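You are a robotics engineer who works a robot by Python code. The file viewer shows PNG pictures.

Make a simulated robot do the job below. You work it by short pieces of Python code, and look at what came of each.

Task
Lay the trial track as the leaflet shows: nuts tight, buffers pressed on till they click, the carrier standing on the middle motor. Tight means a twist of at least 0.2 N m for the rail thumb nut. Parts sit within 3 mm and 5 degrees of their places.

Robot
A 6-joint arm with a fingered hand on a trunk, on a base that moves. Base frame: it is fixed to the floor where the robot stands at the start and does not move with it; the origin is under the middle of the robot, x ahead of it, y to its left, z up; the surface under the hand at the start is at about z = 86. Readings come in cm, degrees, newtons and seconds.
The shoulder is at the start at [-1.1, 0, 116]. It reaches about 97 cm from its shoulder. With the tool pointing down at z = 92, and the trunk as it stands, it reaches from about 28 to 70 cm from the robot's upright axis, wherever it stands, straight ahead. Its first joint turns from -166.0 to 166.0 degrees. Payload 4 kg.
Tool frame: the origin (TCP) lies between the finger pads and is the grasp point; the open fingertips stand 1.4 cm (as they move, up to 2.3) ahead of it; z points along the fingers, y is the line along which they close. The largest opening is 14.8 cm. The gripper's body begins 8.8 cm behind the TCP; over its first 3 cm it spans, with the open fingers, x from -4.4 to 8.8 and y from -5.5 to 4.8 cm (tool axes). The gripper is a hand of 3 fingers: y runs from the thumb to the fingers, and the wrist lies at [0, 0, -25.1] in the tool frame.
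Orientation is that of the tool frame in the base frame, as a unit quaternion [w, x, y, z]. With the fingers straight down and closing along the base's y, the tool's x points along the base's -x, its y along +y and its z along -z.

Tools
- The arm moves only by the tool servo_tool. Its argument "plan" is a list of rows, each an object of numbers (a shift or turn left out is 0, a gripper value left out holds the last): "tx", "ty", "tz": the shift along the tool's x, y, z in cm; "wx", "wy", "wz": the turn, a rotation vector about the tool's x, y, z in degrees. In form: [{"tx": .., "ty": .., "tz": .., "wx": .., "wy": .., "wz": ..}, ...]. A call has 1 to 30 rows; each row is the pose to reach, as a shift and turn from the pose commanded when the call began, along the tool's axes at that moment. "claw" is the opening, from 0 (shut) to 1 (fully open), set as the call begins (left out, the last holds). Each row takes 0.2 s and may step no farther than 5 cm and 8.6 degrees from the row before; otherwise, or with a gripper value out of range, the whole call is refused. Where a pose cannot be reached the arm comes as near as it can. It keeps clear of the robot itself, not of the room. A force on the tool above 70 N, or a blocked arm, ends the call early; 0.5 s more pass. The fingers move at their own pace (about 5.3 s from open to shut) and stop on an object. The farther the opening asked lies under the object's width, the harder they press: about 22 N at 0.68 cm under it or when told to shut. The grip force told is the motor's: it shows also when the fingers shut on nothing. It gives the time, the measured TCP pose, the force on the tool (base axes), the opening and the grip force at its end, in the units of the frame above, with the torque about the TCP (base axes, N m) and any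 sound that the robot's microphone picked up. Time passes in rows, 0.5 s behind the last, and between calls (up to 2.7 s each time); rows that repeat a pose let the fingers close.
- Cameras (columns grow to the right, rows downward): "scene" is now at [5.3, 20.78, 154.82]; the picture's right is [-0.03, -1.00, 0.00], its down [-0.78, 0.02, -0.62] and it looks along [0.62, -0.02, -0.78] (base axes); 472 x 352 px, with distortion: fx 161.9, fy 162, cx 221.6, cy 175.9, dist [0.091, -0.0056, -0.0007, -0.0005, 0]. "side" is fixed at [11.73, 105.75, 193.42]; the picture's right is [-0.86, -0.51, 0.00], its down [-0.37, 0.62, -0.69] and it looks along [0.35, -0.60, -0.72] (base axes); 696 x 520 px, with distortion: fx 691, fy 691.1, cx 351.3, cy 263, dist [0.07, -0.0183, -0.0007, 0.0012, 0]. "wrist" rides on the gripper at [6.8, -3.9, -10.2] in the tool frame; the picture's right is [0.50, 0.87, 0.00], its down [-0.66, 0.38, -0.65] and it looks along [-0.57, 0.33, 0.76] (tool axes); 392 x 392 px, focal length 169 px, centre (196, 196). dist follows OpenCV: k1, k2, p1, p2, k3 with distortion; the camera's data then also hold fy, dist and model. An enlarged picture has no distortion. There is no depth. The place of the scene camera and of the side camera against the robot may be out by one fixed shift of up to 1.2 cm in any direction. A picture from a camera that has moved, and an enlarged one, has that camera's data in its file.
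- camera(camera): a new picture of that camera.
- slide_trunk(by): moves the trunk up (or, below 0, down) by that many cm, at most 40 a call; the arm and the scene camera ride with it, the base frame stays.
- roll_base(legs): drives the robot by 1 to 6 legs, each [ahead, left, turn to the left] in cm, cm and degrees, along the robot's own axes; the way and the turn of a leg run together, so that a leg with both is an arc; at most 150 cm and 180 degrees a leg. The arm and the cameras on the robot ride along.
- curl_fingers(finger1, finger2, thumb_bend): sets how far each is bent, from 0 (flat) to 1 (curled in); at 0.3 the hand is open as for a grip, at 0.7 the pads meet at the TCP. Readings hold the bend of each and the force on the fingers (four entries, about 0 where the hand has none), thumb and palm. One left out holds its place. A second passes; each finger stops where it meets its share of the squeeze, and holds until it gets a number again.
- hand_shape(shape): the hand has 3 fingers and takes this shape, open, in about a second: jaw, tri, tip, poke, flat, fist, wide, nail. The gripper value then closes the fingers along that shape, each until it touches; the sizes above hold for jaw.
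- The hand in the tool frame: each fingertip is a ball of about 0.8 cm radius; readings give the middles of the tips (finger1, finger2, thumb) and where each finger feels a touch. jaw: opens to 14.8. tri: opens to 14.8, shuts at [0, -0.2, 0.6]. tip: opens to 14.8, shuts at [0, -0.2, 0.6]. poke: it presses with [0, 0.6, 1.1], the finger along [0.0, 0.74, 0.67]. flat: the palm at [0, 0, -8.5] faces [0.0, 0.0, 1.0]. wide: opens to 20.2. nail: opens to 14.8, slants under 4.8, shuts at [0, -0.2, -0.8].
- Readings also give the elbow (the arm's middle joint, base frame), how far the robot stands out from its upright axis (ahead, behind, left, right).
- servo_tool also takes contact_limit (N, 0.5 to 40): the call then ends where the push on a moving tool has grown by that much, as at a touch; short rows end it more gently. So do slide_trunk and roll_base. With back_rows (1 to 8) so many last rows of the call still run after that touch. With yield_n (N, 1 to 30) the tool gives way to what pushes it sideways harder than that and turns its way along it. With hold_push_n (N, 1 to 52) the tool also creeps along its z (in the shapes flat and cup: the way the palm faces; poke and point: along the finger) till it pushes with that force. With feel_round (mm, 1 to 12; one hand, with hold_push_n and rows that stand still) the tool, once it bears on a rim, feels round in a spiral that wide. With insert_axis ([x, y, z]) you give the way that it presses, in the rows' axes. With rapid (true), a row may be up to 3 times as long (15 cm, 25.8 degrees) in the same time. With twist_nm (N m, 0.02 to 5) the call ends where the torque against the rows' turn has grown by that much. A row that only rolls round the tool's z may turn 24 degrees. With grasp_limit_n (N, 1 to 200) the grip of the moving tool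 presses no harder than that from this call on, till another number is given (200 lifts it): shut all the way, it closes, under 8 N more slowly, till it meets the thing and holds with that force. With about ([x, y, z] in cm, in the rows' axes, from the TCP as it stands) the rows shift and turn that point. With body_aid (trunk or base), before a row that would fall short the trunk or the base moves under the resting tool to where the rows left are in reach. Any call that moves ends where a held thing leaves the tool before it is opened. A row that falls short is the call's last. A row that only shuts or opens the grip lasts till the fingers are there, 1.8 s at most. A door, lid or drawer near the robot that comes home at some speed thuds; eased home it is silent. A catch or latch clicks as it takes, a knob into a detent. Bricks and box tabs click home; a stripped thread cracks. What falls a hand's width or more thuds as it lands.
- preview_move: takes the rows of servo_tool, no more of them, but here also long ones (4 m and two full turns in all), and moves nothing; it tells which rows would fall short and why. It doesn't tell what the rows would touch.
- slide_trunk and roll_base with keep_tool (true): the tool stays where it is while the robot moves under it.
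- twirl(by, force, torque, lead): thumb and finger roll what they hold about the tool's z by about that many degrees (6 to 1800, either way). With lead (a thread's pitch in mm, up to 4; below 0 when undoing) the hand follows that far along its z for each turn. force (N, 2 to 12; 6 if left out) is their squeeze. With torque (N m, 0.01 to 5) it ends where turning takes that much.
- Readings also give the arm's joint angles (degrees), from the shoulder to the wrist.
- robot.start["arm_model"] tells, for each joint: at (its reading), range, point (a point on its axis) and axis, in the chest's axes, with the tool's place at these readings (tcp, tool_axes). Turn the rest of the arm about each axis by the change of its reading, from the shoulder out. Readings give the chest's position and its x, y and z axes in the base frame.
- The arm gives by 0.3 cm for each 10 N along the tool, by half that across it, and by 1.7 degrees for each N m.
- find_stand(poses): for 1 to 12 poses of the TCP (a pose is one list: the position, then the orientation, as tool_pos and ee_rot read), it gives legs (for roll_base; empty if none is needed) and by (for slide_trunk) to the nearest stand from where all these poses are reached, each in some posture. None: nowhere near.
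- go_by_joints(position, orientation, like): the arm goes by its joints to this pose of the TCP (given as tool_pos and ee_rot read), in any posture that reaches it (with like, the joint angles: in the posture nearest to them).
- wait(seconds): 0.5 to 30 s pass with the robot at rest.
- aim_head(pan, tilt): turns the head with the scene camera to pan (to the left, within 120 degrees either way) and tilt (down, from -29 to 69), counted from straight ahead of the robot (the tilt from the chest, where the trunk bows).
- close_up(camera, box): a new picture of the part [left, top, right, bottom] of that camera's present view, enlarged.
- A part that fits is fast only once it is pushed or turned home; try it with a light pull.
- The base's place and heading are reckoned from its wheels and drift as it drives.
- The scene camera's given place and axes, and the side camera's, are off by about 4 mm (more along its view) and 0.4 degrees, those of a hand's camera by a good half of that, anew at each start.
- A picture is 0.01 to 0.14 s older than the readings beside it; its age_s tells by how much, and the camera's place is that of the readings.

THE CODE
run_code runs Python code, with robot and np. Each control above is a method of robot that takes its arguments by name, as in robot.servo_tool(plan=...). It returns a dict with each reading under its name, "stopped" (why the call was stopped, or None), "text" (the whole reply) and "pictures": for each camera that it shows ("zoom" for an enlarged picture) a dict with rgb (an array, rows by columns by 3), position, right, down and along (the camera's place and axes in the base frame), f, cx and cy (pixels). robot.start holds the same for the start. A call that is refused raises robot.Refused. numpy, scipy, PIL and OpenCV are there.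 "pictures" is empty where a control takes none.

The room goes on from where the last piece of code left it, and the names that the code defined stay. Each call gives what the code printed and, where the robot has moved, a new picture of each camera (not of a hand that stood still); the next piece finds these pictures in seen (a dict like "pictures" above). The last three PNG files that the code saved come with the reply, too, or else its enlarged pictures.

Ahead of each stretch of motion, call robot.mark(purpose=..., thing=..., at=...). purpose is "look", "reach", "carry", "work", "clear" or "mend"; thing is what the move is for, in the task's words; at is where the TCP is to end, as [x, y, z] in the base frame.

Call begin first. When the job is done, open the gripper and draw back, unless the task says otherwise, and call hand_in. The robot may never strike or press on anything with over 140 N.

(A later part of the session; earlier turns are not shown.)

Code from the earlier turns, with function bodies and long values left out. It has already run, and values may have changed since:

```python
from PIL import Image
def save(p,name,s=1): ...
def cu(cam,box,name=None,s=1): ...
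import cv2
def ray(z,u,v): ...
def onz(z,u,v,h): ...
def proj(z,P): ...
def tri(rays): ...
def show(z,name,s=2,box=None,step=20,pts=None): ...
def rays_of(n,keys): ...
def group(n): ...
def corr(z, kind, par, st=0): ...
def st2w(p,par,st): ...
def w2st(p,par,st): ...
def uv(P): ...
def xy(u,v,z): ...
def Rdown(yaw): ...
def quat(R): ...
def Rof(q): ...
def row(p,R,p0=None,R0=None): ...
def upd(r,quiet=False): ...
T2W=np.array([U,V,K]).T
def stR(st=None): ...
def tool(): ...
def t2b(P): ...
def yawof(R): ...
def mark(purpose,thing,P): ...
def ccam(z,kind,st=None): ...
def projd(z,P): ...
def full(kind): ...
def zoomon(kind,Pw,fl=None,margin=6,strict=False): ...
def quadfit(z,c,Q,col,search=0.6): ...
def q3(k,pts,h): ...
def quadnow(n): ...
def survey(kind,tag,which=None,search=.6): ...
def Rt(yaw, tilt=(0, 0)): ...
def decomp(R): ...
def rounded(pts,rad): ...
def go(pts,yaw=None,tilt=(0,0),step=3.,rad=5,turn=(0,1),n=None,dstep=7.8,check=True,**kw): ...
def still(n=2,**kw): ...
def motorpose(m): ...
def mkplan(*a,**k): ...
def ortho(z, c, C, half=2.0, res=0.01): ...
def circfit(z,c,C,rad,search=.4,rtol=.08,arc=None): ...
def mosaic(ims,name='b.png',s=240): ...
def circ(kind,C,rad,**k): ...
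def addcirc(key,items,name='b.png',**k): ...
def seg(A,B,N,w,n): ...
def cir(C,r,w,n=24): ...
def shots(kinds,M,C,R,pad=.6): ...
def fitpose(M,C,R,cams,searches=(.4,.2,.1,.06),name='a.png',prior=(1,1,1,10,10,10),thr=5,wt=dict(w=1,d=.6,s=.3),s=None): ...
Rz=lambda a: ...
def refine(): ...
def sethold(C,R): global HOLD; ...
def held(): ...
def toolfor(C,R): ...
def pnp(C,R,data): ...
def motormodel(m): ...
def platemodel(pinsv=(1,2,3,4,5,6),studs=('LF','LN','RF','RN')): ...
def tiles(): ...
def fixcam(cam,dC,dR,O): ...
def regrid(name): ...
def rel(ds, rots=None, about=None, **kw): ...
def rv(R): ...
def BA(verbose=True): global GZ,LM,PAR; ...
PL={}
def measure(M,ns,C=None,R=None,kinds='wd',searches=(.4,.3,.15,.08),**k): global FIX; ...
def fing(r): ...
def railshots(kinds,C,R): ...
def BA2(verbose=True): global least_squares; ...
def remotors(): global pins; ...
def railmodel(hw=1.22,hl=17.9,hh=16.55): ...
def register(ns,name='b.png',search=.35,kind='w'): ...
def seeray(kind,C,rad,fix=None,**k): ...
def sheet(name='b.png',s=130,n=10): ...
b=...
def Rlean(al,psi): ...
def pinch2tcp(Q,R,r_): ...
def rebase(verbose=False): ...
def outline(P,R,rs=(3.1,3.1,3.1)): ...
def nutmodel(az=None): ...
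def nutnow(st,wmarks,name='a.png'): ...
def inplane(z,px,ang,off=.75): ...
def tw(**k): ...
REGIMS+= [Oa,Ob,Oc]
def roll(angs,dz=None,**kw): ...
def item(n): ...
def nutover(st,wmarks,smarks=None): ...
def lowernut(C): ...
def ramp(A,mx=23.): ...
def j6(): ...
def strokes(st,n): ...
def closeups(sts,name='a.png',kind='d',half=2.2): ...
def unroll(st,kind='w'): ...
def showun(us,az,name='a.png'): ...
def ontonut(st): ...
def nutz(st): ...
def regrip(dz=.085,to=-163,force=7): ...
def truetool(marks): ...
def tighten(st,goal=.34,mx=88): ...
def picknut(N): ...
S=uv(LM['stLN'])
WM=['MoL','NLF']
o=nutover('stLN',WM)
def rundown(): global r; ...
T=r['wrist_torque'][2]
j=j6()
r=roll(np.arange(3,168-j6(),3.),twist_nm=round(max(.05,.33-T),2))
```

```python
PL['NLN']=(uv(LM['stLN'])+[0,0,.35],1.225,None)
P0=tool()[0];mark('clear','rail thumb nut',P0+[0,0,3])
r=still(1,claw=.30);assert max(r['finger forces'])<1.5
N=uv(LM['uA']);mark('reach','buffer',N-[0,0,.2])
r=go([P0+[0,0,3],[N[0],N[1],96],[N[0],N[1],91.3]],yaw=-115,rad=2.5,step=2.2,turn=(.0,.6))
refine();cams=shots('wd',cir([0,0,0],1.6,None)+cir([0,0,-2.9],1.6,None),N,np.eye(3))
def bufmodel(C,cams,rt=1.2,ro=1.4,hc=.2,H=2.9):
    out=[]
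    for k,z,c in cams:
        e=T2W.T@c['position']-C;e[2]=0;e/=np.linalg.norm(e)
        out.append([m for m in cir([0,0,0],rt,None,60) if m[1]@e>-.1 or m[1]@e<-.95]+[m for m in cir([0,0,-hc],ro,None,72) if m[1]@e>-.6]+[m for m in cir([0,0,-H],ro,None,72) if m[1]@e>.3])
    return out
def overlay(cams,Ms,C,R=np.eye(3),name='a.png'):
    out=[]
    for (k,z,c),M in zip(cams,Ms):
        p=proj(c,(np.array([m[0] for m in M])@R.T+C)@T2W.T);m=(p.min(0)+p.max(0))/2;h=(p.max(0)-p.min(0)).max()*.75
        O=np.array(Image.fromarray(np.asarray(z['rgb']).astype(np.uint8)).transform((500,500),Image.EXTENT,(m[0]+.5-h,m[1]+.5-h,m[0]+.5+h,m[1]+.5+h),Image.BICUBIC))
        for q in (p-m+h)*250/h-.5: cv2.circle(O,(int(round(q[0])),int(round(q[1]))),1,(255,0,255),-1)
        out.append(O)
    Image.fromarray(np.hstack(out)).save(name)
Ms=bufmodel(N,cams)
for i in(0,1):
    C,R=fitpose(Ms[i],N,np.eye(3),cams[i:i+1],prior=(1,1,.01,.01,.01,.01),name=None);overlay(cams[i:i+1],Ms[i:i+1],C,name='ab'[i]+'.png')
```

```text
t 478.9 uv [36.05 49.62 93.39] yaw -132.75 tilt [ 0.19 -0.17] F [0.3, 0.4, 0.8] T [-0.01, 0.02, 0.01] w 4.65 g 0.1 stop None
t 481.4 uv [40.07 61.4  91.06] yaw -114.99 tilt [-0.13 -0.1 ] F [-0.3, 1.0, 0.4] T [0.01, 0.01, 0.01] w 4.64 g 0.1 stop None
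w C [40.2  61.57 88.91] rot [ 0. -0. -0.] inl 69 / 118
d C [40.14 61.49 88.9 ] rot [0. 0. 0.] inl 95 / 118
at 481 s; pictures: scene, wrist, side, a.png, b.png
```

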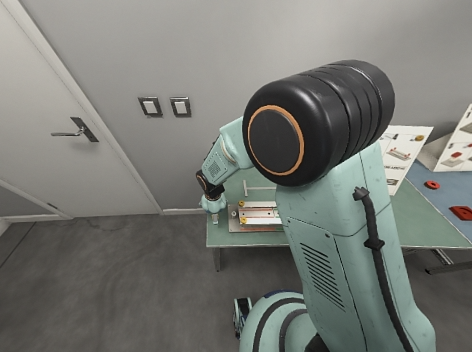

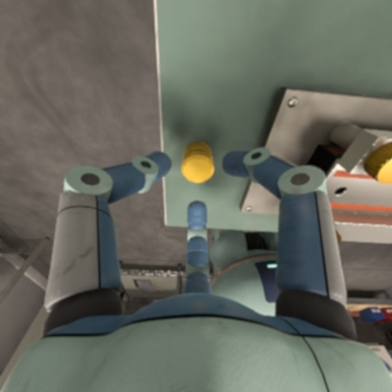

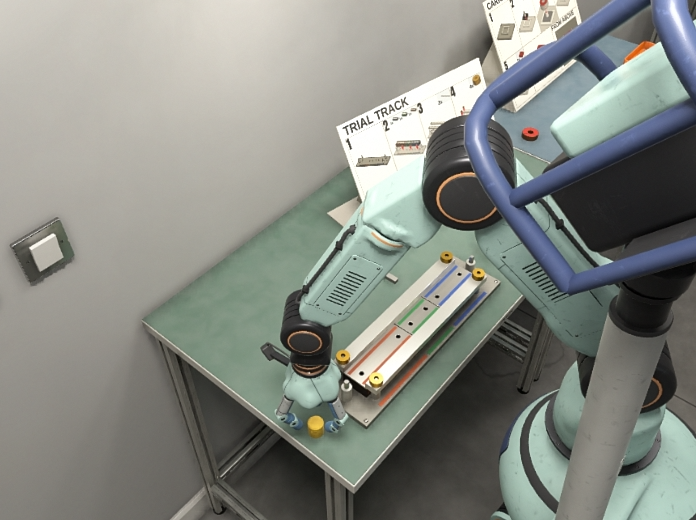

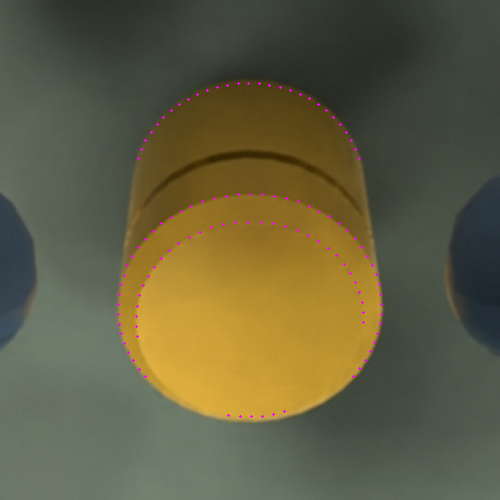

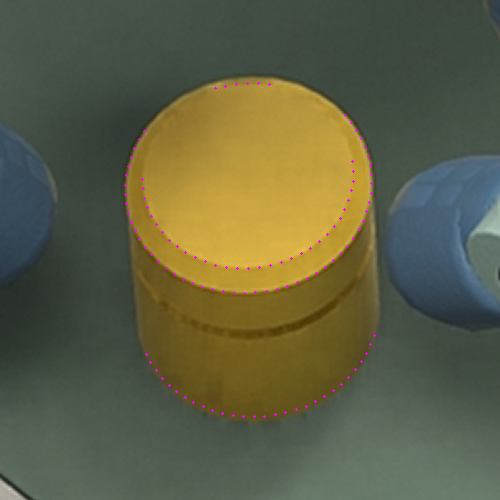

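```python
def fitbuf(C,cams,prior=(1,1,1,4,4,.01),name='a.png'):
    # joint fit; each camera sees its own edges
    Ms=bufmodel(C,cams);rs=[];Rs=[]
    for i,(k,z,c) in enumerate(cams):
        Ci,Ri=fitpose(Ms[i],C,np.eye(3),cams[i:i+1],prior=prior,name=None);E=T2W.T@c['position'];rs.append((E,(Ci-E)/np.linalg.norm(Ci-E)));Rs.append(Ri)
    Q,e=tri(rs) if len(rs)>1 else (Ci,0);overlay(cams,Ms,Q,name=name);print('buffer top',Q,e);return Q
def pickbuf(N):
    refine();cams=shots('w',cir([0,0,0],1.6,None)+cir([0,0,-2.9],1.6,None),N,np.eye(3));Ns=fitbuf(N,cams,(1,1,.01,.01,.01,.01))
    P0,R0=tool();d=Ns-P0-R0@[.05,.03,0];h=P0[2]-88.4;assert np.hypot(*d[:2])<.6
    r=rel([[d[0]*min(1,3*a),d[1]*min(1,3*a),-h*a] for a in(.1,.3,.55,.8,.95,1)])
    r=still(1,claw=0,grasp_limit_n=200);fing(r);assert 1.9<r['width']<2.9
    refine();cams=shots('w',cir([0,0,0],1.6,None)+cir([0,0,-2.9],1.6,None),N,np.eye(3));sethold(fitbuf(Ns,cams,(1,1,.01,.01,.01,.01)),np.eye(3))
pickbuf(N)
S=uv(LM['poL']);P0,R0=tool();P=S+[0,0,.55+2.9+HOLD[0][2]]
mark('carry','buffer',P-[0,0,2.2])
r=go([P0+[0,0,8.3],P+[0,0,1.6],P],yaw=-133,rad=2.5,step=2.0,turn=(.3,.9));fing(r)
show(full('w'),'b.png',2,step=0)
```

```text
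w C [40.2  61.57 88.91] rot [ 0. -0. -0.] inl 70 / 118
buffer top [40.2  61.57 88.91] 0
t 482.9 uv [40.24 61.55 88.29] yaw -114.99 tilt [-0.13 -0.1 ] F [0.3, -0.3, -0.9] T [-0.01, 0.02, -0.02] w 4.64 g 0.0 stop None
t 484.7 uv [40.24 61.54 88.3 ] yaw -114.99 tilt [-0.13 -0.1 ] F [-0.1, 0.3, -0.3] T [-0.01, -0.02, -0.02] w 2.57 g 22.3 stop None
[19.1, 19.5, 0.0, 0.0, 18.2, 0.0] [[1.83, 0.97, 0.48], [-1.62, 0.91, 0.57], [-0.03, -1.67, 0.51]] [[1.38, 0.75, 0.58], [-1.11, 0.67, 0.49], [0.05, -1.12, 0.45]] [0.64, 0.65, 0.64]
w C [40.3  61.38 88.92] rot [ 0. -0.  0.] inl 62 / 118
buffer top [40.3  61.38 88.92] 0
in hand [ 0.12  0.12 -0.62]
t 487.2 uv [39.86 53.34 95.31] yaw -132.75 tilt [-0.19  0.17] F [0.1, 0.1, 0.2] T [0.0, -0.02, 0.02] w 2.53 g 22.0 stop None
[19.8, 19.8, 0.0, 0.0, 17.8, 0.0] [[1.82, 1.03, 0.43], [-1.62, 0.91, 0.57], [-0.03, -1.67, 0.51]] [[1.45, 0.78, 0.46], [-1.13, 0.74, 0.46], [0.04, -1.22, 0.48]] [0.64, 0.65, 0.64]
at 487 s; pictures: scene, wrist, side, a.png, b.png
```

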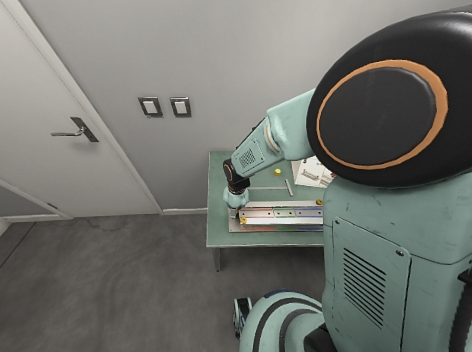

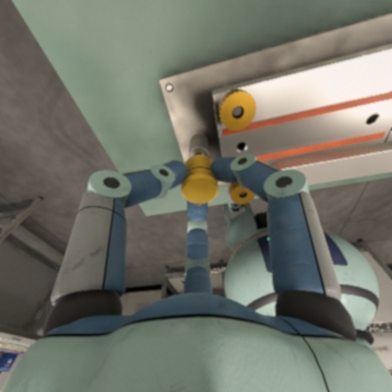

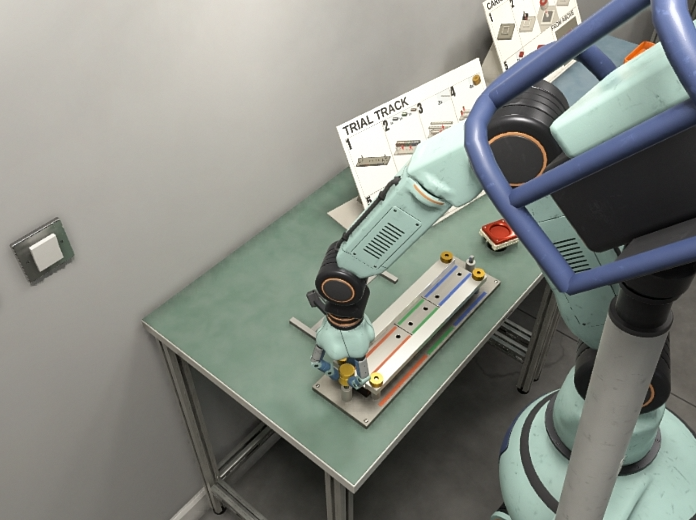

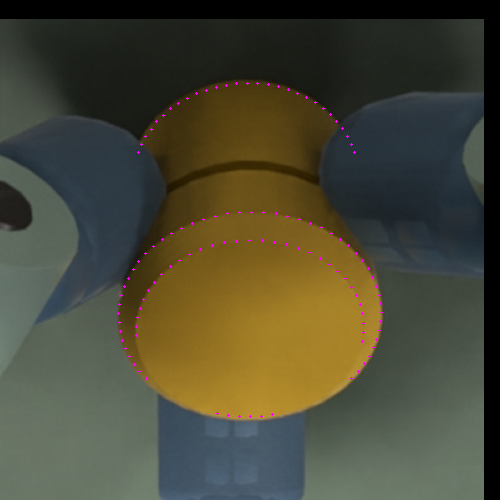

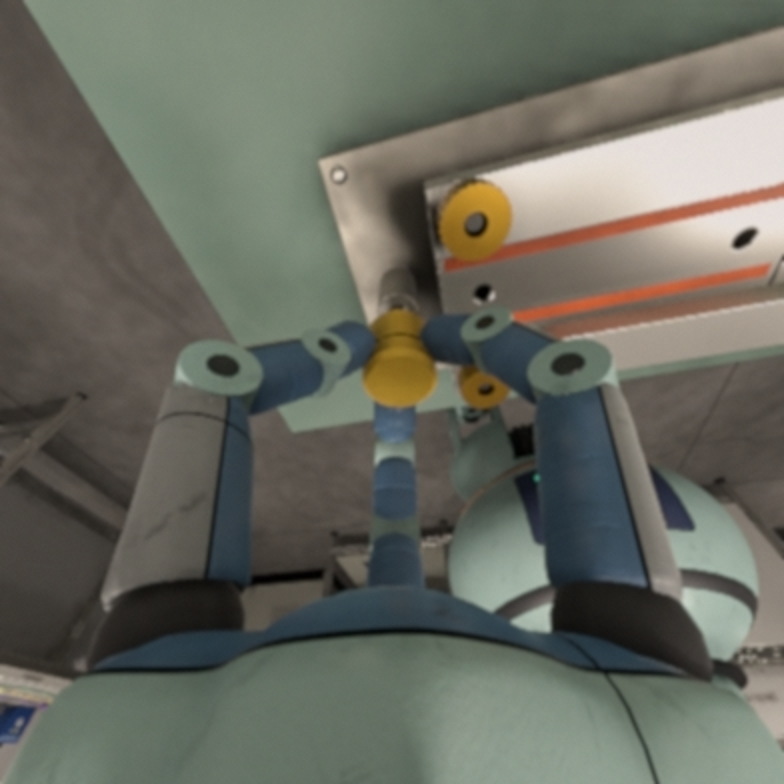

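```python
def bufnow(marks,kinds='wd'):
    refine();C,R=held();fw=register(marks,'b.png',search=.4);REGIMS.clear();C=C-fw[0]
    cams=[fixcam(c_,*fw) for c_ in shots(kinds,cir([0,0,0],1.7,None)+cir([0,0,-4],1.7,None),C,np.eye(3))]
    Q=fitbuf(C,cams,(.3,.3,.1,4,4,.01));print('by hold',C,'post',S);return Q
WM=['NLF','MoL','MoR','NLN'];Q=bufnow(WM)
```

```text
reg w [ 0.04 -0.11  0.09  0.04  0.03  0.07] {'NLF': 0.01, 'MoL': 0.01, 'MoR': 0.01, 'NLN': 0.01}
w C [39.97 53.27 95.76] rot [ 0.53 -0.48  0.  ] inl 89 / 118
d C [39.89 53.33 95.87] rot [1.91 1.15 0.  ] inl 92 / 118
buffer top [39.95 53.27 95.75] [0.008496509829989672, 0.008496509829996321]
by hold [39.82 53.28 95.84] post [39.98 53.33 92.13]
at 487 s; pictures: b.png, a.png
```

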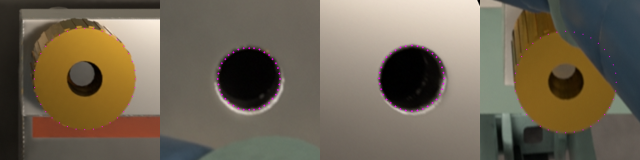

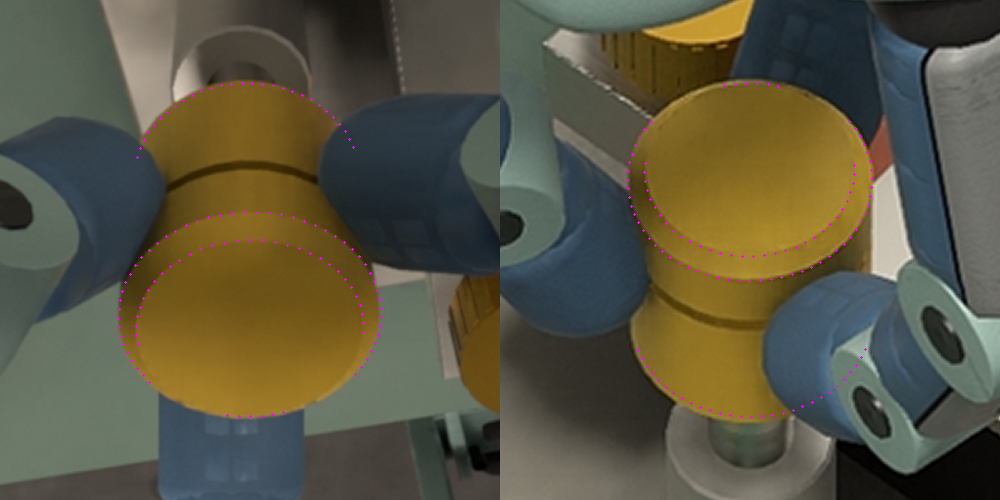

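```python
def snd(r): print([x for x in r['text'].splitlines() if x.split(':')[0] not in robot.start and not x.startswith(('touch','joints allow'))])
d=S-Q
r=rel([[d[0],d[1],-z] for z in np.arange(.2,3.0,.2)],contact_limit=6);fing(r);snd(r)
Q=bufnow(WM[:3])
```

```text
t 490.6 uv [39.88 53.4  92.81] yaw -132.75 tilt [-0.19  0.17] F [-0.2, 0.0, 1.9] T [-0.02, 0.01, -0.02] w 2.57 g 22.5 stop stopped in row 14: the force on the tool changed by as much as was asked; the commanded pose now lies on the row's line, as far along as the tool got
[22.2, 21.6, 0.0, 0.0, 19.3, 0.0] [[1.82, 1.03, 0.43], [-1.62, 0.91, 0.57], [-0.02, -1.71, 0.41]] [[1.31, 0.79, 0.41], [-1.09, 0.82, 0.4], [-0.04, -1.22, 0.36]] [0.64, 0.65, 0.64]
['heard: snap', "stopped in row 14: the force on the tool changed by as much as was asked; the commanded pose now lies on the row's line, as far along as the tool got"]
reg w [ 0.09  0.    0.03  0.06  0.13 -0.12] {'NLF': 0.03, 'MoL': 0.42, 'MoR': 0.01}
w C [39.99 53.3  93.48] rot [-0.39 -0.98  0.  ] inl 88 / 118
d C [39.73 53.26 93.41] rot [ 1.38 -5.05  0.  ] inl 46 / 118
buffer top [39.8  53.27 93.31] [0.0697662199197837, 0.0697662199197605]
by hold [39.8  53.23 93.4 ] post [39.98 53.33 92.13]
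at 491 s; pictures: scene, wrist, side, b.png, a.png
```

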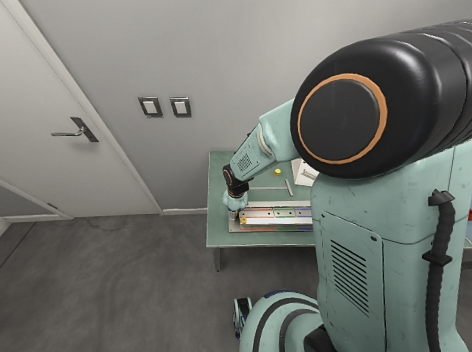

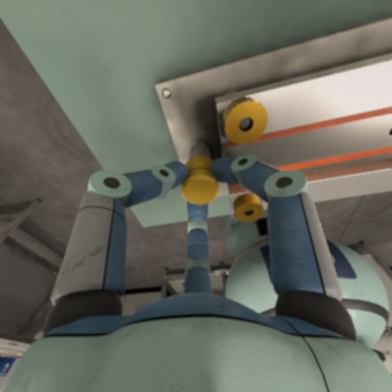

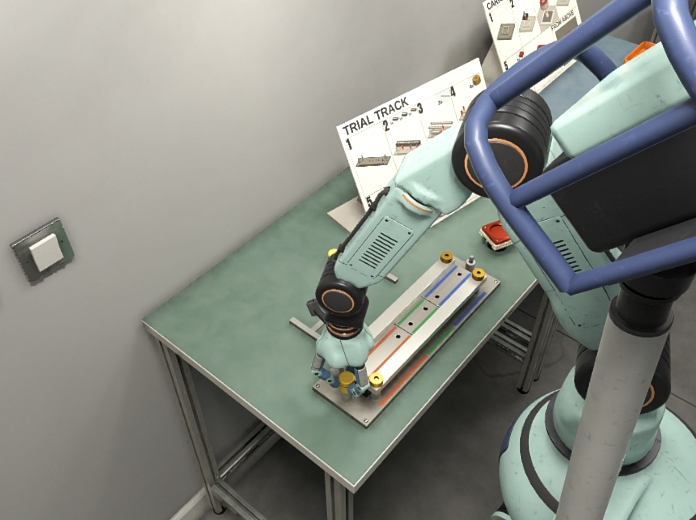

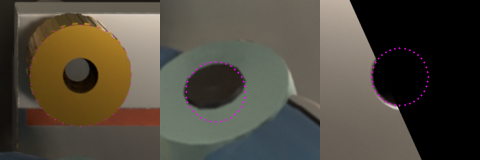

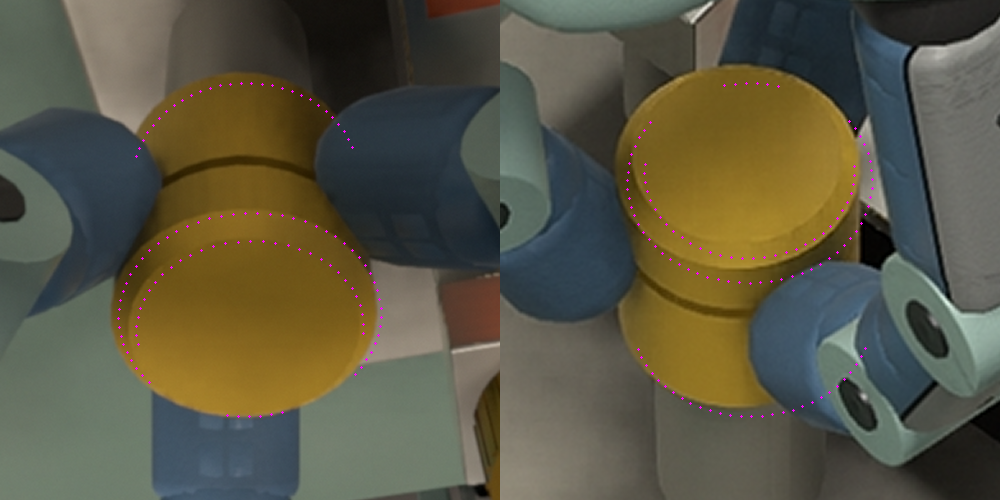

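```python
def buftop(kind='d',z0=93.4):
    C=np.array([S[0],S[1],z0]);cams=shots(kind,cir([0,0,0],1.7,None)+cir([0,0,-4],1.7,None),C,np.eye(3));Ms=bufmodel(C,cams)
    Ci,_=fitpose(Ms[0],C,np.eye(3),cams,prior=(.01,.01,1,.01,.01,.01),name=None);overlay(cams,Ms,Ci);return Ci[2]
buftop()
mark('work','buffer',tool()[0])
r=rel([[0,0,-z] for z in(.15,.3,.45,.55,.55)]);snd(r);buftop()
r=rel([[0,0,z] for z in(.25,.5,.7,.85,.85,.85)]);snd(r);buftop()
```

```text
d C [39.97 53.32 93.49] rot [0. 0. 0.] inl 81 / 118
t 491.6 uv [39.92 53.52 92.79] yaw -132.75 tilt [-0.19  0.17] F [0.6, -1.2, 11.3] T [-0.02, 0.05, 0.0] w 2.6 g 22.1 stop None
[]
d C [39.97 53.32 93.47] rot [0. 0. 0.] inl 81 / 118
t 492.9 uv [39.94 53.54 92.98] yaw -132.75 tilt [-0.3   0.21] F [0.4, 0.0, -6.7] T [0.05, 0.04, 0.01] w 2.47 g 21.9 stop None
['mean force: [-0.23, 0.21, -7.22]']
d C [39.97 53.32 93.48] rot [ 0.  0. -0.] inl 80 / 118
at 493 s; pictures: scene, wrist, side, a.png
```

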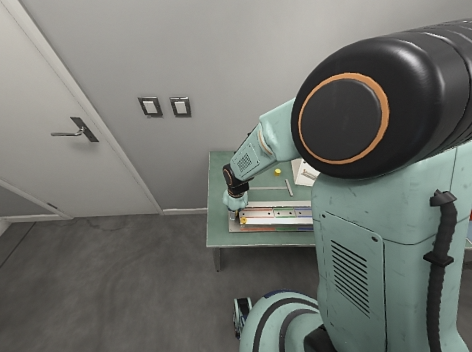

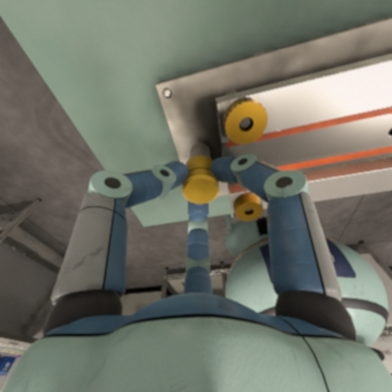

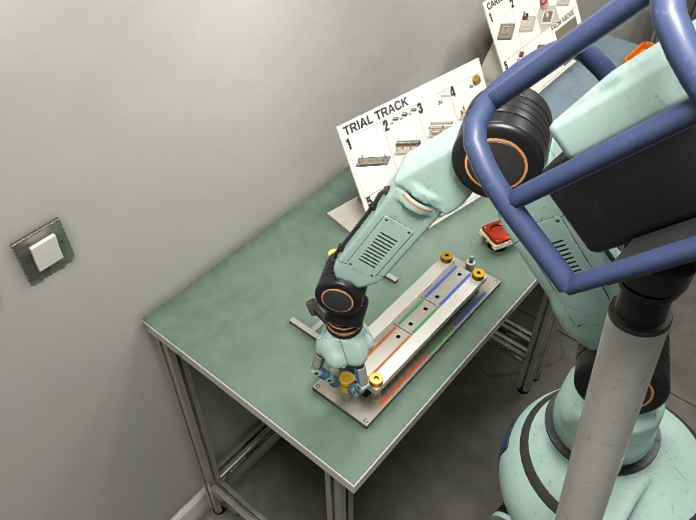

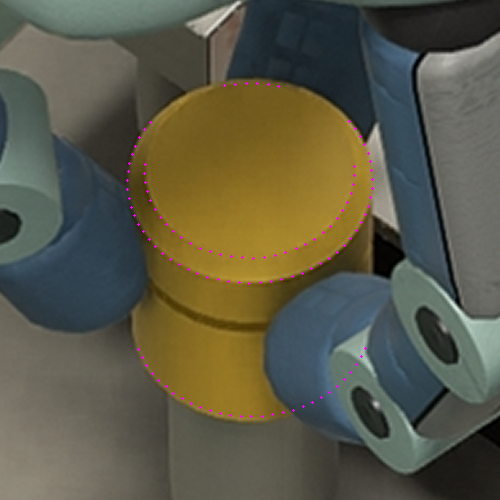

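```python
P0=tool()[0];mark('clear','buffer',P0+[0,0,3])
r=rel([[0,0,-.3]]*4,claw=.30);assert max(r['finger forces'])<1.5
N=uv(LM['uB']);mark('reach','buffer',N-[0,0,.5])
r=go([P0+[0,0,5],[N[0],N[1],96.5],[N[0],N[1],91.3]],yaw=-107,rad=2.5,step=2.6,turn=(.15,.8))
pickbuf(N)
S=uv(LM['poR']);P0,R0=tool();P=S+[0,0,.55+2.9+HOLD[0][2]]
mark('carry','buffer',P-[0,0,2.1])
r=go([P0+[-.5,.5,8.3],[51,27,97],P+[0,0,2],P],yaw=-107,rad=4,step=2.4,turn=(.3,.9));fing(r)
show(full('w'),'b.png',2,step=0)
```

```text
t 493.9 uv [39.94 53.41 92.86] yaw -132.75 tilt [-0.19  0.17] F [-0.7, -0.8, 0.6] T [-0.01, 0.01, -0.03] w 4.59 g 0.1 stop None
t 498.3 uv [64.63 27.75 91.39] yaw -107.12 tilt [-0.12 -0.11] F [0.1, 0.0, 0.9] T [-0.01, 0.0, 0.0] w 4.43 g 0.0 stop None
w C [64.66 27.87 88.91] rot [ 0. -0.  0.] inl 83 / 118
buffer top [64.66 27.87 88.91] 0
t 500.0 uv [64.66 28.11 88.36] yaw -107.12 tilt [-0.01 -0.11] F [-0.8, -0.1, 0.1] T [-0.03, -0.01, 0.0] w 4.43 g 0.0 stop None
t 501.6 uv [64.68 28.1  88.36] yaw -107.12 tilt [-0.01 -0.11] F [-0.8, 0.5, 0.8] T [0.0, 0.02, 0.0] w 2.24 g 22.1 stop None
[20.6, 20.9, 0.1, 0.0, 20.2, 0.0] [[1.61, 0.87, 0.52], [-1.54, 0.98, 0.54], [0.0, -1.61, 0.43]] [[1.14, 0.74, 0.41], [-1.19, 0.76, 0.43], [-0.1, -1.22, 0.39]] [0.65, 0.64, 0.64]
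w C [64.49 27.97 88.91] rot [ 0. -0. -0.] inl 60 / 118
buffer top [64.49 27.97 88.91] 0
in hand [-0.14  0.18 -0.55]
t 505.9 uv [39.8  13.06 94.98] yaw -107.12 tilt [0. 0.] F [-0.3, 0.8, -0.7] T [-0.01, 0.02, -0.03] w 2.24 g 22.0 stop None
[21.8, 23.3, 0.1, 0.0, 18.5, 0.0] [[1.59, 0.99, 0.4], [-1.54, 0.98, 0.54], [0.0, -1.61, 0.43]] [[1.13, 0.76, 0.36], [-1.2, 0.85, 0.38], [-0.11, -1.11, 0.37]] [0.65, 0.64, 0.64]
at 506 s; pictures: scene, wrist, side, a.png, b.png
```

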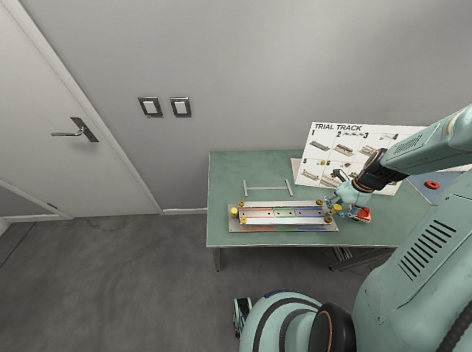

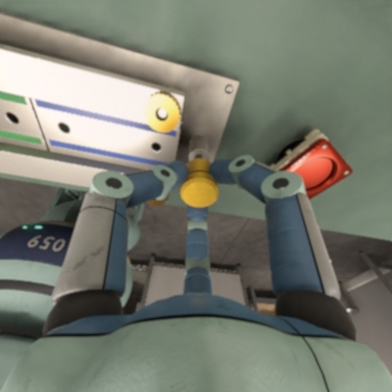

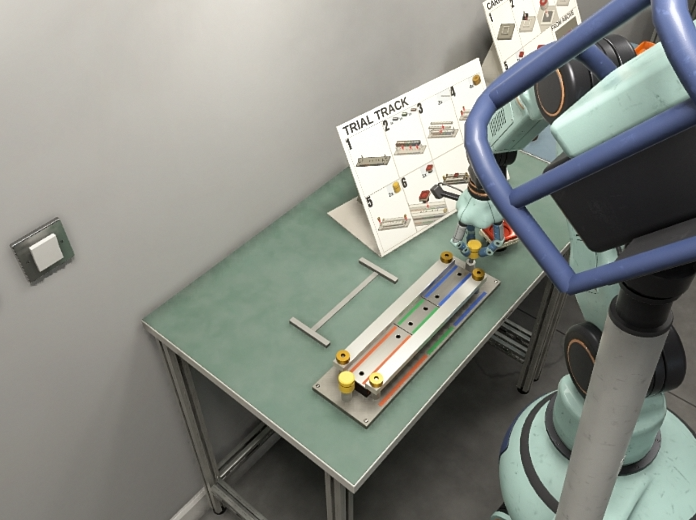

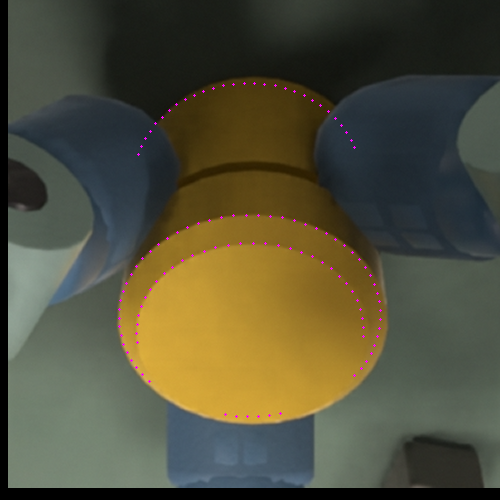

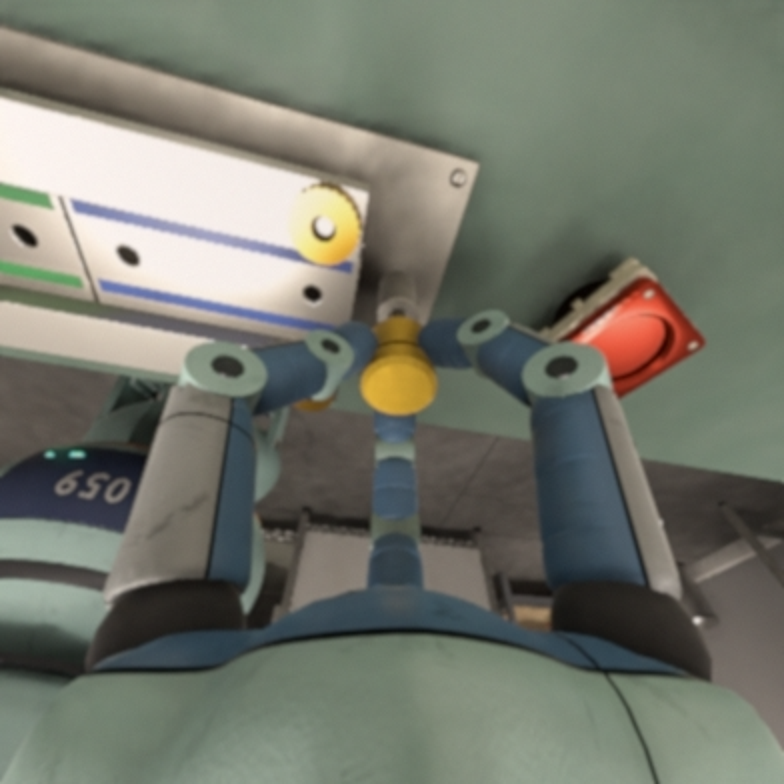

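```python
import inspect
WM=['NRF','MbR','MbL','MgR']
Q=bufnow(WM)
print(Q,S,tool()[0],HOLD if 'HOLD' in globals() else None)
```

```text
reg w [-0.09 -0.07  0.    0.04  0.11  0.06] {'NRF': 0.11, 'MbR': 0.02, 'MbL': 0.0, 'MgR': 0.01}
w C [39.83 12.95 95.81] rot [-1.   -0.66 -0.  ] inl 99 / 118
d C [39.88 12.8  95.61] rot [0.79 1.11 0.  ] inl 101 / 118
buffer top [39.8  12.95 95.77] [0.005349179305169861, 0.005349179305188972]
by hold [39.7  13.   95.53] post [39.91 13.02 92.13]
[39.8  12.95 95.77] [39.91 13.02 92.13] [39.8  13.06 94.98] (array([-0.14,  0.18, -0.55]), array([[ 0.96, -0.29,  0.  ],
       [-0.29, -0.96, -0.  ],
       [ 0.  ,  0.  , -1.  ]]))
at 506 s; pictures: b.png, a.png
```

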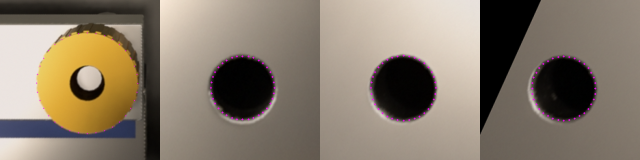

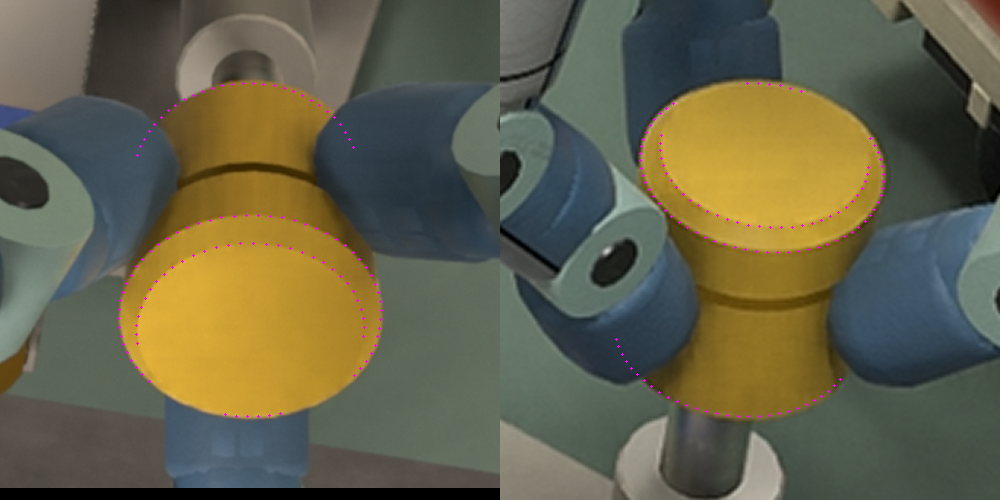

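```python
d=S-Q
P=tool()[0]
mark('work','buffer',[P[0]+d[0],P[1]+d[1],P[2]-2.3])
r=rel([[d[0],d[1],-z] for z in np.arange(.2,3.1,.2)],contact_limit=6); fing(r); snd(r)
print(tool()[0]); print(r['text'][:600]); print(buftop())
```

```text
t 509.3 uv [39.92 13.05 92.79] yaw -107.12 tilt [0. 0.] F [0.5, -0.8, 1.5] T [0.03, -0.02, -0.02] w 2.29 g 21.8 stop stopped in row 15: the force on the tool changed by as much as was asked; the commanded pose now lies on the row's line, as far along as the tool got
[22.0, 24.4, 0.0, 0.1, 19.0, 0.0] [[1.59, 0.99, 0.4], [-1.54, 0.98, 0.54], [0.01, -1.64, 0.43]] [[1.17, 0.85, 0.4], [-1.19, 0.8, 0.44], [-0.12, -1.11, 0.43]] [0.65, 0.64, 0.64]
['heard: snap', "stopped in row 15: the force on the tool changed by as much as was asked; the commanded pose now lies on the row's line, as far along as the tool got"]
[39.92 13.05 92.79]
time_s: 509.3
tool_pos: [41.4, 6.3, 92.79]
ee_rot: [0.0, 0.973, -0.233, 0.0]
wrist_force: [0.5, -0.8, 1.5]
wrist_torque: [0.03, -0.02, -0.02]
width: 2.29
grasp_force: 21.8
shape: tip
bend: [0.65, 0.64, 0.64]
finger forces: [22.0, 24.4, 0.0, 0.1, 19.0, 0.0]
fingertips: [[1.59, 0.99, 0.4], [-1.54, 0.98, 0.54], [0.01, -1.64, 0.43]]
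touch: [[1.17, 0.85, 0.4], [-1.19, 0.8, 0.44], [-0.12, -1.11, 0.43]]
joint angles: [34.3, 29.1, 0.0, 115.5, 5.3, 31.3, 68.5]
elbow: [27.06, 21.98, 144.95]
joints allow a turn about the tool's z of: [100.0, -240.0]
trunk travel left (down, up): [-30.8, 0.9]
robot x, y, 
d C [39.89 13.01 93.53] rot [ 0.  0. -0.] inl 87 / 118
93.53400808084696
at 509 s; pictures: scene, wrist, side, a.png
```

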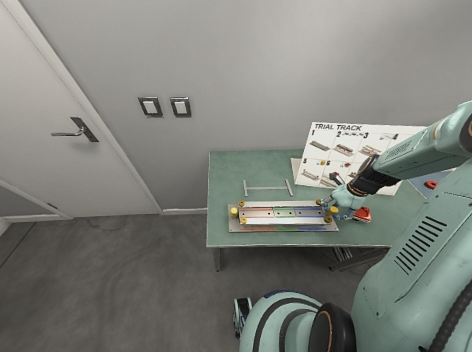

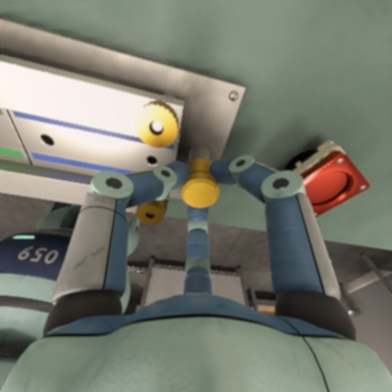

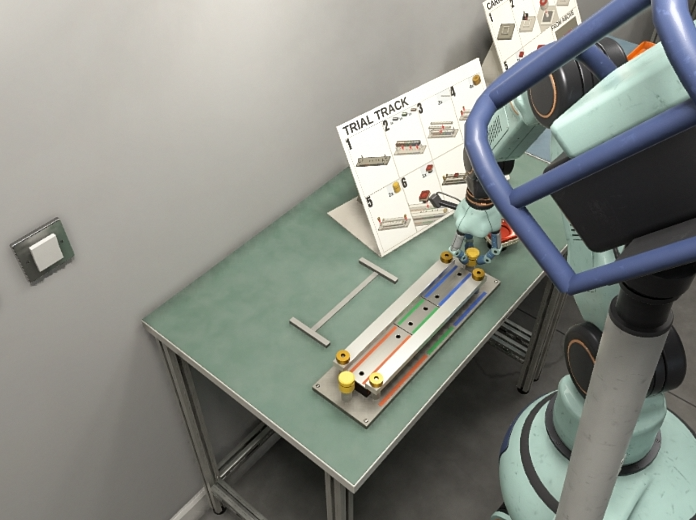

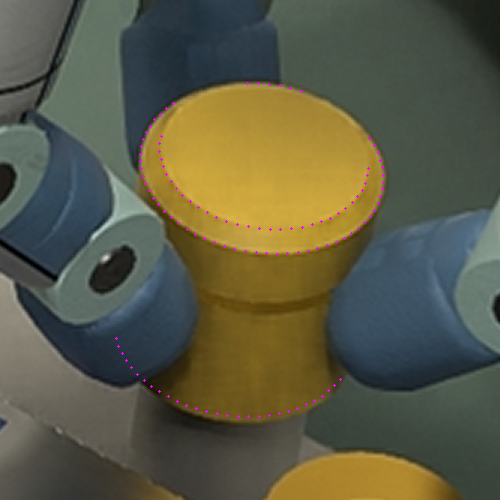

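```python
P=tool()[0]
mark('work','buffer',P)
r=rel([[0,0,-z] for z in(.15,.3,.45,.5,.5)]); snd(r); print(buftop())
r=rel([[0,0,z] for z in(.25,.5,.7,.82,.82,.82)]); snd(r); fing(r); print(buftop())
```

```text
t 510.4 uv [39.94 13.08 92.74] yaw -107.15 tilt [ 0.1  -0.24] F [-0.3, -2.6, 10.7] T [-0.04, 0.04, 0.01] w 2.27 g 21.9 stop None
[]
d C [39.89 13.01 93.53] rot [0. 0. 0.] inl 88 / 118
93.53311913803876
t 511.7 uv [39.93 13.09 92.82] yaw -107.01 tilt [ 0.11 -0.01] F [-0.2, -2.9, -5.6] T [-0.01, -0.02, 0.0] w 2.24 g 21.9 stop None
['mean force: [-0.5, -2.62, -5.38]']
[22.4, 24.9, 0.1, 0.0, 16.5, 0.0] [[1.59, 0.99, 0.4], [-1.55, 1.16, 0.61], [-0.03, -1.52, 0.4]] [[1.22, 0.92, 0.4], [-1.22, 0.89, 0.4], [-0.1, -1.11, 0.48]] [0.64, 0.64, 0.65]
d C [39.89 13.01 93.53] rot [0. 0. 0.] inl 87 / 118
93.53395602287466
at 512 s; pictures: scene, wrist, side, a.png
```

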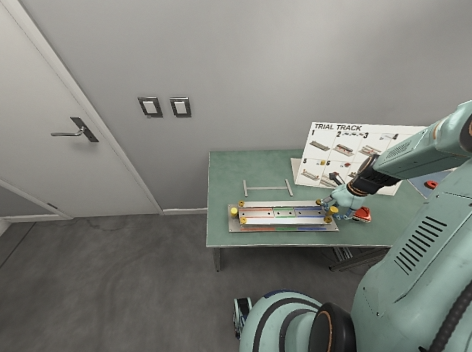

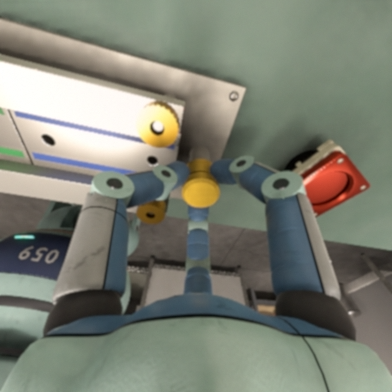

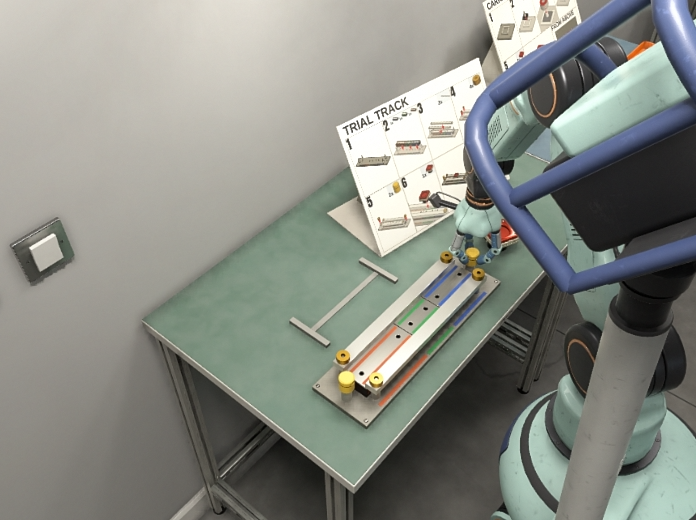

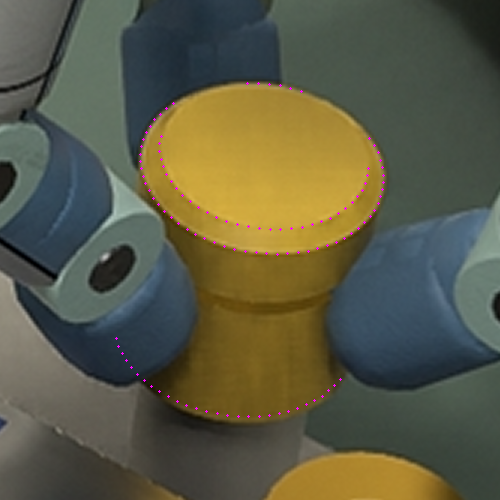

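```python
P=tool()[0]
mark('clear','buffer',[P[0],P[1],P[2]-.3])
r=rel([[0,0,-.3]]*4,claw=.30); fing(r)
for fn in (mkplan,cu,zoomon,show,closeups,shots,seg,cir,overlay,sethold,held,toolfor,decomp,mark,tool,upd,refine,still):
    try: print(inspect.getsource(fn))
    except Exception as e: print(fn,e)
print({k:uv(v) for k,v in LM.items()})
```

```text
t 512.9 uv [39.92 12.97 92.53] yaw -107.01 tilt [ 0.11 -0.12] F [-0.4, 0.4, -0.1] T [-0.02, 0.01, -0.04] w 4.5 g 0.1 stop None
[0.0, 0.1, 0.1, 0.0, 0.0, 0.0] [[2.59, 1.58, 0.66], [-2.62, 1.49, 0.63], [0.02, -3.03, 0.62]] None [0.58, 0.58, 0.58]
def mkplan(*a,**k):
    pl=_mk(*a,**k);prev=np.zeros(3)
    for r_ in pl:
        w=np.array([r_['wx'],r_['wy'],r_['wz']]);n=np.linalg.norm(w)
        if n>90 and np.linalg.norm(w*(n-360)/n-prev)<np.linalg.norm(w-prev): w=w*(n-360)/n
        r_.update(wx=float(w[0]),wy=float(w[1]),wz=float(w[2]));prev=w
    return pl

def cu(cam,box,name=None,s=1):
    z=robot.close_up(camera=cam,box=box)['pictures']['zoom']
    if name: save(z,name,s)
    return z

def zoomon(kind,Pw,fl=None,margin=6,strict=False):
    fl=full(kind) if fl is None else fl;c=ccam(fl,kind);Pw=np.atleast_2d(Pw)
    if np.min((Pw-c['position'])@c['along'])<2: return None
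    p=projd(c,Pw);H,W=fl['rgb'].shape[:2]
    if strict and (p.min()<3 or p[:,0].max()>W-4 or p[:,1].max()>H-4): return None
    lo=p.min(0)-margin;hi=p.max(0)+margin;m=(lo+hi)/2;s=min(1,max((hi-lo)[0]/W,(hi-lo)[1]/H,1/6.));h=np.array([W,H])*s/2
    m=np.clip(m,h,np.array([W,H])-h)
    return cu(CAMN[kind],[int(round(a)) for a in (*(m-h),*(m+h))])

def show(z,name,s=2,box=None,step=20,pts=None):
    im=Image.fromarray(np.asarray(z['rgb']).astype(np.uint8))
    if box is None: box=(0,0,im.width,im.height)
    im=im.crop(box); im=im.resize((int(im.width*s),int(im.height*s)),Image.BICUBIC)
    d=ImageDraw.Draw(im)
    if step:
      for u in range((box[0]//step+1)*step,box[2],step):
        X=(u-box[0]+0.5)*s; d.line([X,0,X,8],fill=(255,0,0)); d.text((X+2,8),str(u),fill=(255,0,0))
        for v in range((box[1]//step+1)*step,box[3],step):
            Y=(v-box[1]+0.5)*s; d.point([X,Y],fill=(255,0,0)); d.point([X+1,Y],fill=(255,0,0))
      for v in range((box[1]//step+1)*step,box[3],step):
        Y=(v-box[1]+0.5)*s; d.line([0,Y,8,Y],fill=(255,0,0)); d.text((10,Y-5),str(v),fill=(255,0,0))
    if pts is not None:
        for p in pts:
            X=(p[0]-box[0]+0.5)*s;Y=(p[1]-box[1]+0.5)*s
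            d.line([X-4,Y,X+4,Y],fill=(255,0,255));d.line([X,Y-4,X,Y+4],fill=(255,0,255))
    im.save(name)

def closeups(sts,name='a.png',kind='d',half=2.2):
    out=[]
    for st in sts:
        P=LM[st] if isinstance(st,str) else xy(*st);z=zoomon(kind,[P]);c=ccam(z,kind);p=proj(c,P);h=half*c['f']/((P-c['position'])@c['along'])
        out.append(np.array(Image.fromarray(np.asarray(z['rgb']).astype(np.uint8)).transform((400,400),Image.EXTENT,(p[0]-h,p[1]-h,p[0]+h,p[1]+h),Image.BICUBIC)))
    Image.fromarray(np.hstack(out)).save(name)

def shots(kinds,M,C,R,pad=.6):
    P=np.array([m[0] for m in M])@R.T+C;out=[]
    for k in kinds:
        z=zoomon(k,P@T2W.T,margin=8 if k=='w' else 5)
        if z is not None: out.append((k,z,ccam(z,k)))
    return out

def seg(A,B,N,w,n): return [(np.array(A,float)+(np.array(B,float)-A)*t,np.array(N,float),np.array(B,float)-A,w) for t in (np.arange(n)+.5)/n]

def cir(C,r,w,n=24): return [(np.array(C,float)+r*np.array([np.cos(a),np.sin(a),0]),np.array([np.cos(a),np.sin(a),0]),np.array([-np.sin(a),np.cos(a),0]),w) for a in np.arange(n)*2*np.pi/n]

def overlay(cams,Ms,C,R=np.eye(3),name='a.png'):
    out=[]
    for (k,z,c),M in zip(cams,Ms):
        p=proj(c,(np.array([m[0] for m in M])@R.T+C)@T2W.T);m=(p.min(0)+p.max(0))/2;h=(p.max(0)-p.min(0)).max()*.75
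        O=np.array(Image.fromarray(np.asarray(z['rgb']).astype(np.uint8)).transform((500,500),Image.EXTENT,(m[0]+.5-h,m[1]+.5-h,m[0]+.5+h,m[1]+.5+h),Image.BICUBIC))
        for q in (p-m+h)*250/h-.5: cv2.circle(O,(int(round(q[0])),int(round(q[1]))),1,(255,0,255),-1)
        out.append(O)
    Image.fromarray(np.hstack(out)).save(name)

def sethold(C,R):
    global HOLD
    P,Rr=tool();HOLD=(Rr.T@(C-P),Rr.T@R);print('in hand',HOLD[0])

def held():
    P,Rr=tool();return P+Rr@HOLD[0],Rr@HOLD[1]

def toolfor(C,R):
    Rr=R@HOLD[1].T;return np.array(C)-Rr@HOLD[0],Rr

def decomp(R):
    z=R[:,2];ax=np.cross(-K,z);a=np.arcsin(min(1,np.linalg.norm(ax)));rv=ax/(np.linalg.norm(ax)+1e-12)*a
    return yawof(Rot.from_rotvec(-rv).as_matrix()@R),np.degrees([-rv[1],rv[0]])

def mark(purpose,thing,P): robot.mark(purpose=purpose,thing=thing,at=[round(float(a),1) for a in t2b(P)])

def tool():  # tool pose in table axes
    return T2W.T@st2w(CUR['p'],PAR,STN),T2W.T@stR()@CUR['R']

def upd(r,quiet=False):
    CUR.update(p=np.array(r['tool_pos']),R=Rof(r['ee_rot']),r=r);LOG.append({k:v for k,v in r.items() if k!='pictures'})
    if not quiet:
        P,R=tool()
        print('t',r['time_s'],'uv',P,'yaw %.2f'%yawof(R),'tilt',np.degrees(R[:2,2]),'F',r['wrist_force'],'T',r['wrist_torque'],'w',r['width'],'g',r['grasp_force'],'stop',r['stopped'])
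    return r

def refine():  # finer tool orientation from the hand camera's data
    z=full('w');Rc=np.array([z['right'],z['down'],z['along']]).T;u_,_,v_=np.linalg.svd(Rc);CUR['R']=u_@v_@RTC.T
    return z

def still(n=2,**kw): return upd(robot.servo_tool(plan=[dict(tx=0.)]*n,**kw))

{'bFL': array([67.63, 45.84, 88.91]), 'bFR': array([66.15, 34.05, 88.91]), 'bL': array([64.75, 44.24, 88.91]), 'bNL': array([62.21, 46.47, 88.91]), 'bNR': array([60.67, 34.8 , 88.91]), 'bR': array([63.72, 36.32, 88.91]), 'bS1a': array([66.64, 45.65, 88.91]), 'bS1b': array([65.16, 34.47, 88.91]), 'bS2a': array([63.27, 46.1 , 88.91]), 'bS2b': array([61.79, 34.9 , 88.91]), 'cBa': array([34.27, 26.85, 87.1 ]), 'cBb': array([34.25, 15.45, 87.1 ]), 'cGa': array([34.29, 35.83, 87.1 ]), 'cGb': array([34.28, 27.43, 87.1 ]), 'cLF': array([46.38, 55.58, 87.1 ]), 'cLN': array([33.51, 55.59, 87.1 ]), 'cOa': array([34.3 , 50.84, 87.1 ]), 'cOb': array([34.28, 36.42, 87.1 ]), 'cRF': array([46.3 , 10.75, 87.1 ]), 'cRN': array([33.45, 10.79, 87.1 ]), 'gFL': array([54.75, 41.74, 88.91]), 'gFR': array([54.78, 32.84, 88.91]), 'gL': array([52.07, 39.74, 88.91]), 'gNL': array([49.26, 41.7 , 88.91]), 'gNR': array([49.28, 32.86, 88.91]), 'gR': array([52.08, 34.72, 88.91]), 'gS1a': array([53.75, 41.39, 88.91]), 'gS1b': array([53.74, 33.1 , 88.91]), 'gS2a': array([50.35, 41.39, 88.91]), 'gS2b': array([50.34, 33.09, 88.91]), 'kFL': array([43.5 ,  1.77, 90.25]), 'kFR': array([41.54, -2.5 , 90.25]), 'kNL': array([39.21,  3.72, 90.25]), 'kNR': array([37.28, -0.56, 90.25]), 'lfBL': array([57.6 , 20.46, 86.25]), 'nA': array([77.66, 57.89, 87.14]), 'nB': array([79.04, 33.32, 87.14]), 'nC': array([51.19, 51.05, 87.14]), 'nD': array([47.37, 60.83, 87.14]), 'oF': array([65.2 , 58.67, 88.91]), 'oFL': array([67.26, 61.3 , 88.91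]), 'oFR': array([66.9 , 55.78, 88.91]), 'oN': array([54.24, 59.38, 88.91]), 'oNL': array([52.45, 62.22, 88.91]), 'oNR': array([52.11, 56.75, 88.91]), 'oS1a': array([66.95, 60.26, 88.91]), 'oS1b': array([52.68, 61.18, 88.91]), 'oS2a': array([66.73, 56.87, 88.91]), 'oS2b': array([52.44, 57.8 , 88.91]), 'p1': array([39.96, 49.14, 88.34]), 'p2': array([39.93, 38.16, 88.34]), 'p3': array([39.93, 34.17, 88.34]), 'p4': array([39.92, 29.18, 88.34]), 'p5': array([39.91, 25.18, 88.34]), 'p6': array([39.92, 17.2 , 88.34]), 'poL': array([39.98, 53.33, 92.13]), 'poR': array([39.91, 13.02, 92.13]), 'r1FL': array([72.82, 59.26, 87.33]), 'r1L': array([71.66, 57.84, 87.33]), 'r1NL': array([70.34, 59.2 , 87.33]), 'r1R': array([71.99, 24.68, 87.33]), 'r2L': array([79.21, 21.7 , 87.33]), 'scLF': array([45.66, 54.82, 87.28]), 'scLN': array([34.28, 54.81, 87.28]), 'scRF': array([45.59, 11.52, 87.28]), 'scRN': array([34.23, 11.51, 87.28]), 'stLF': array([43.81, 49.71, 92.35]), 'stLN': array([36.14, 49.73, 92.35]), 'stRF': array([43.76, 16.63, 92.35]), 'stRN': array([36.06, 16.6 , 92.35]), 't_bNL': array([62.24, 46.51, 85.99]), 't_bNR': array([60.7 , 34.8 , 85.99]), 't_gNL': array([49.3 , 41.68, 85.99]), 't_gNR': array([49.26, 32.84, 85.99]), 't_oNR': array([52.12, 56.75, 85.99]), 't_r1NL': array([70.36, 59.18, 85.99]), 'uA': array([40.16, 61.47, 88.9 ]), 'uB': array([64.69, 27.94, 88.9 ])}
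at 513 s; pictures: scene, wrist, side
```

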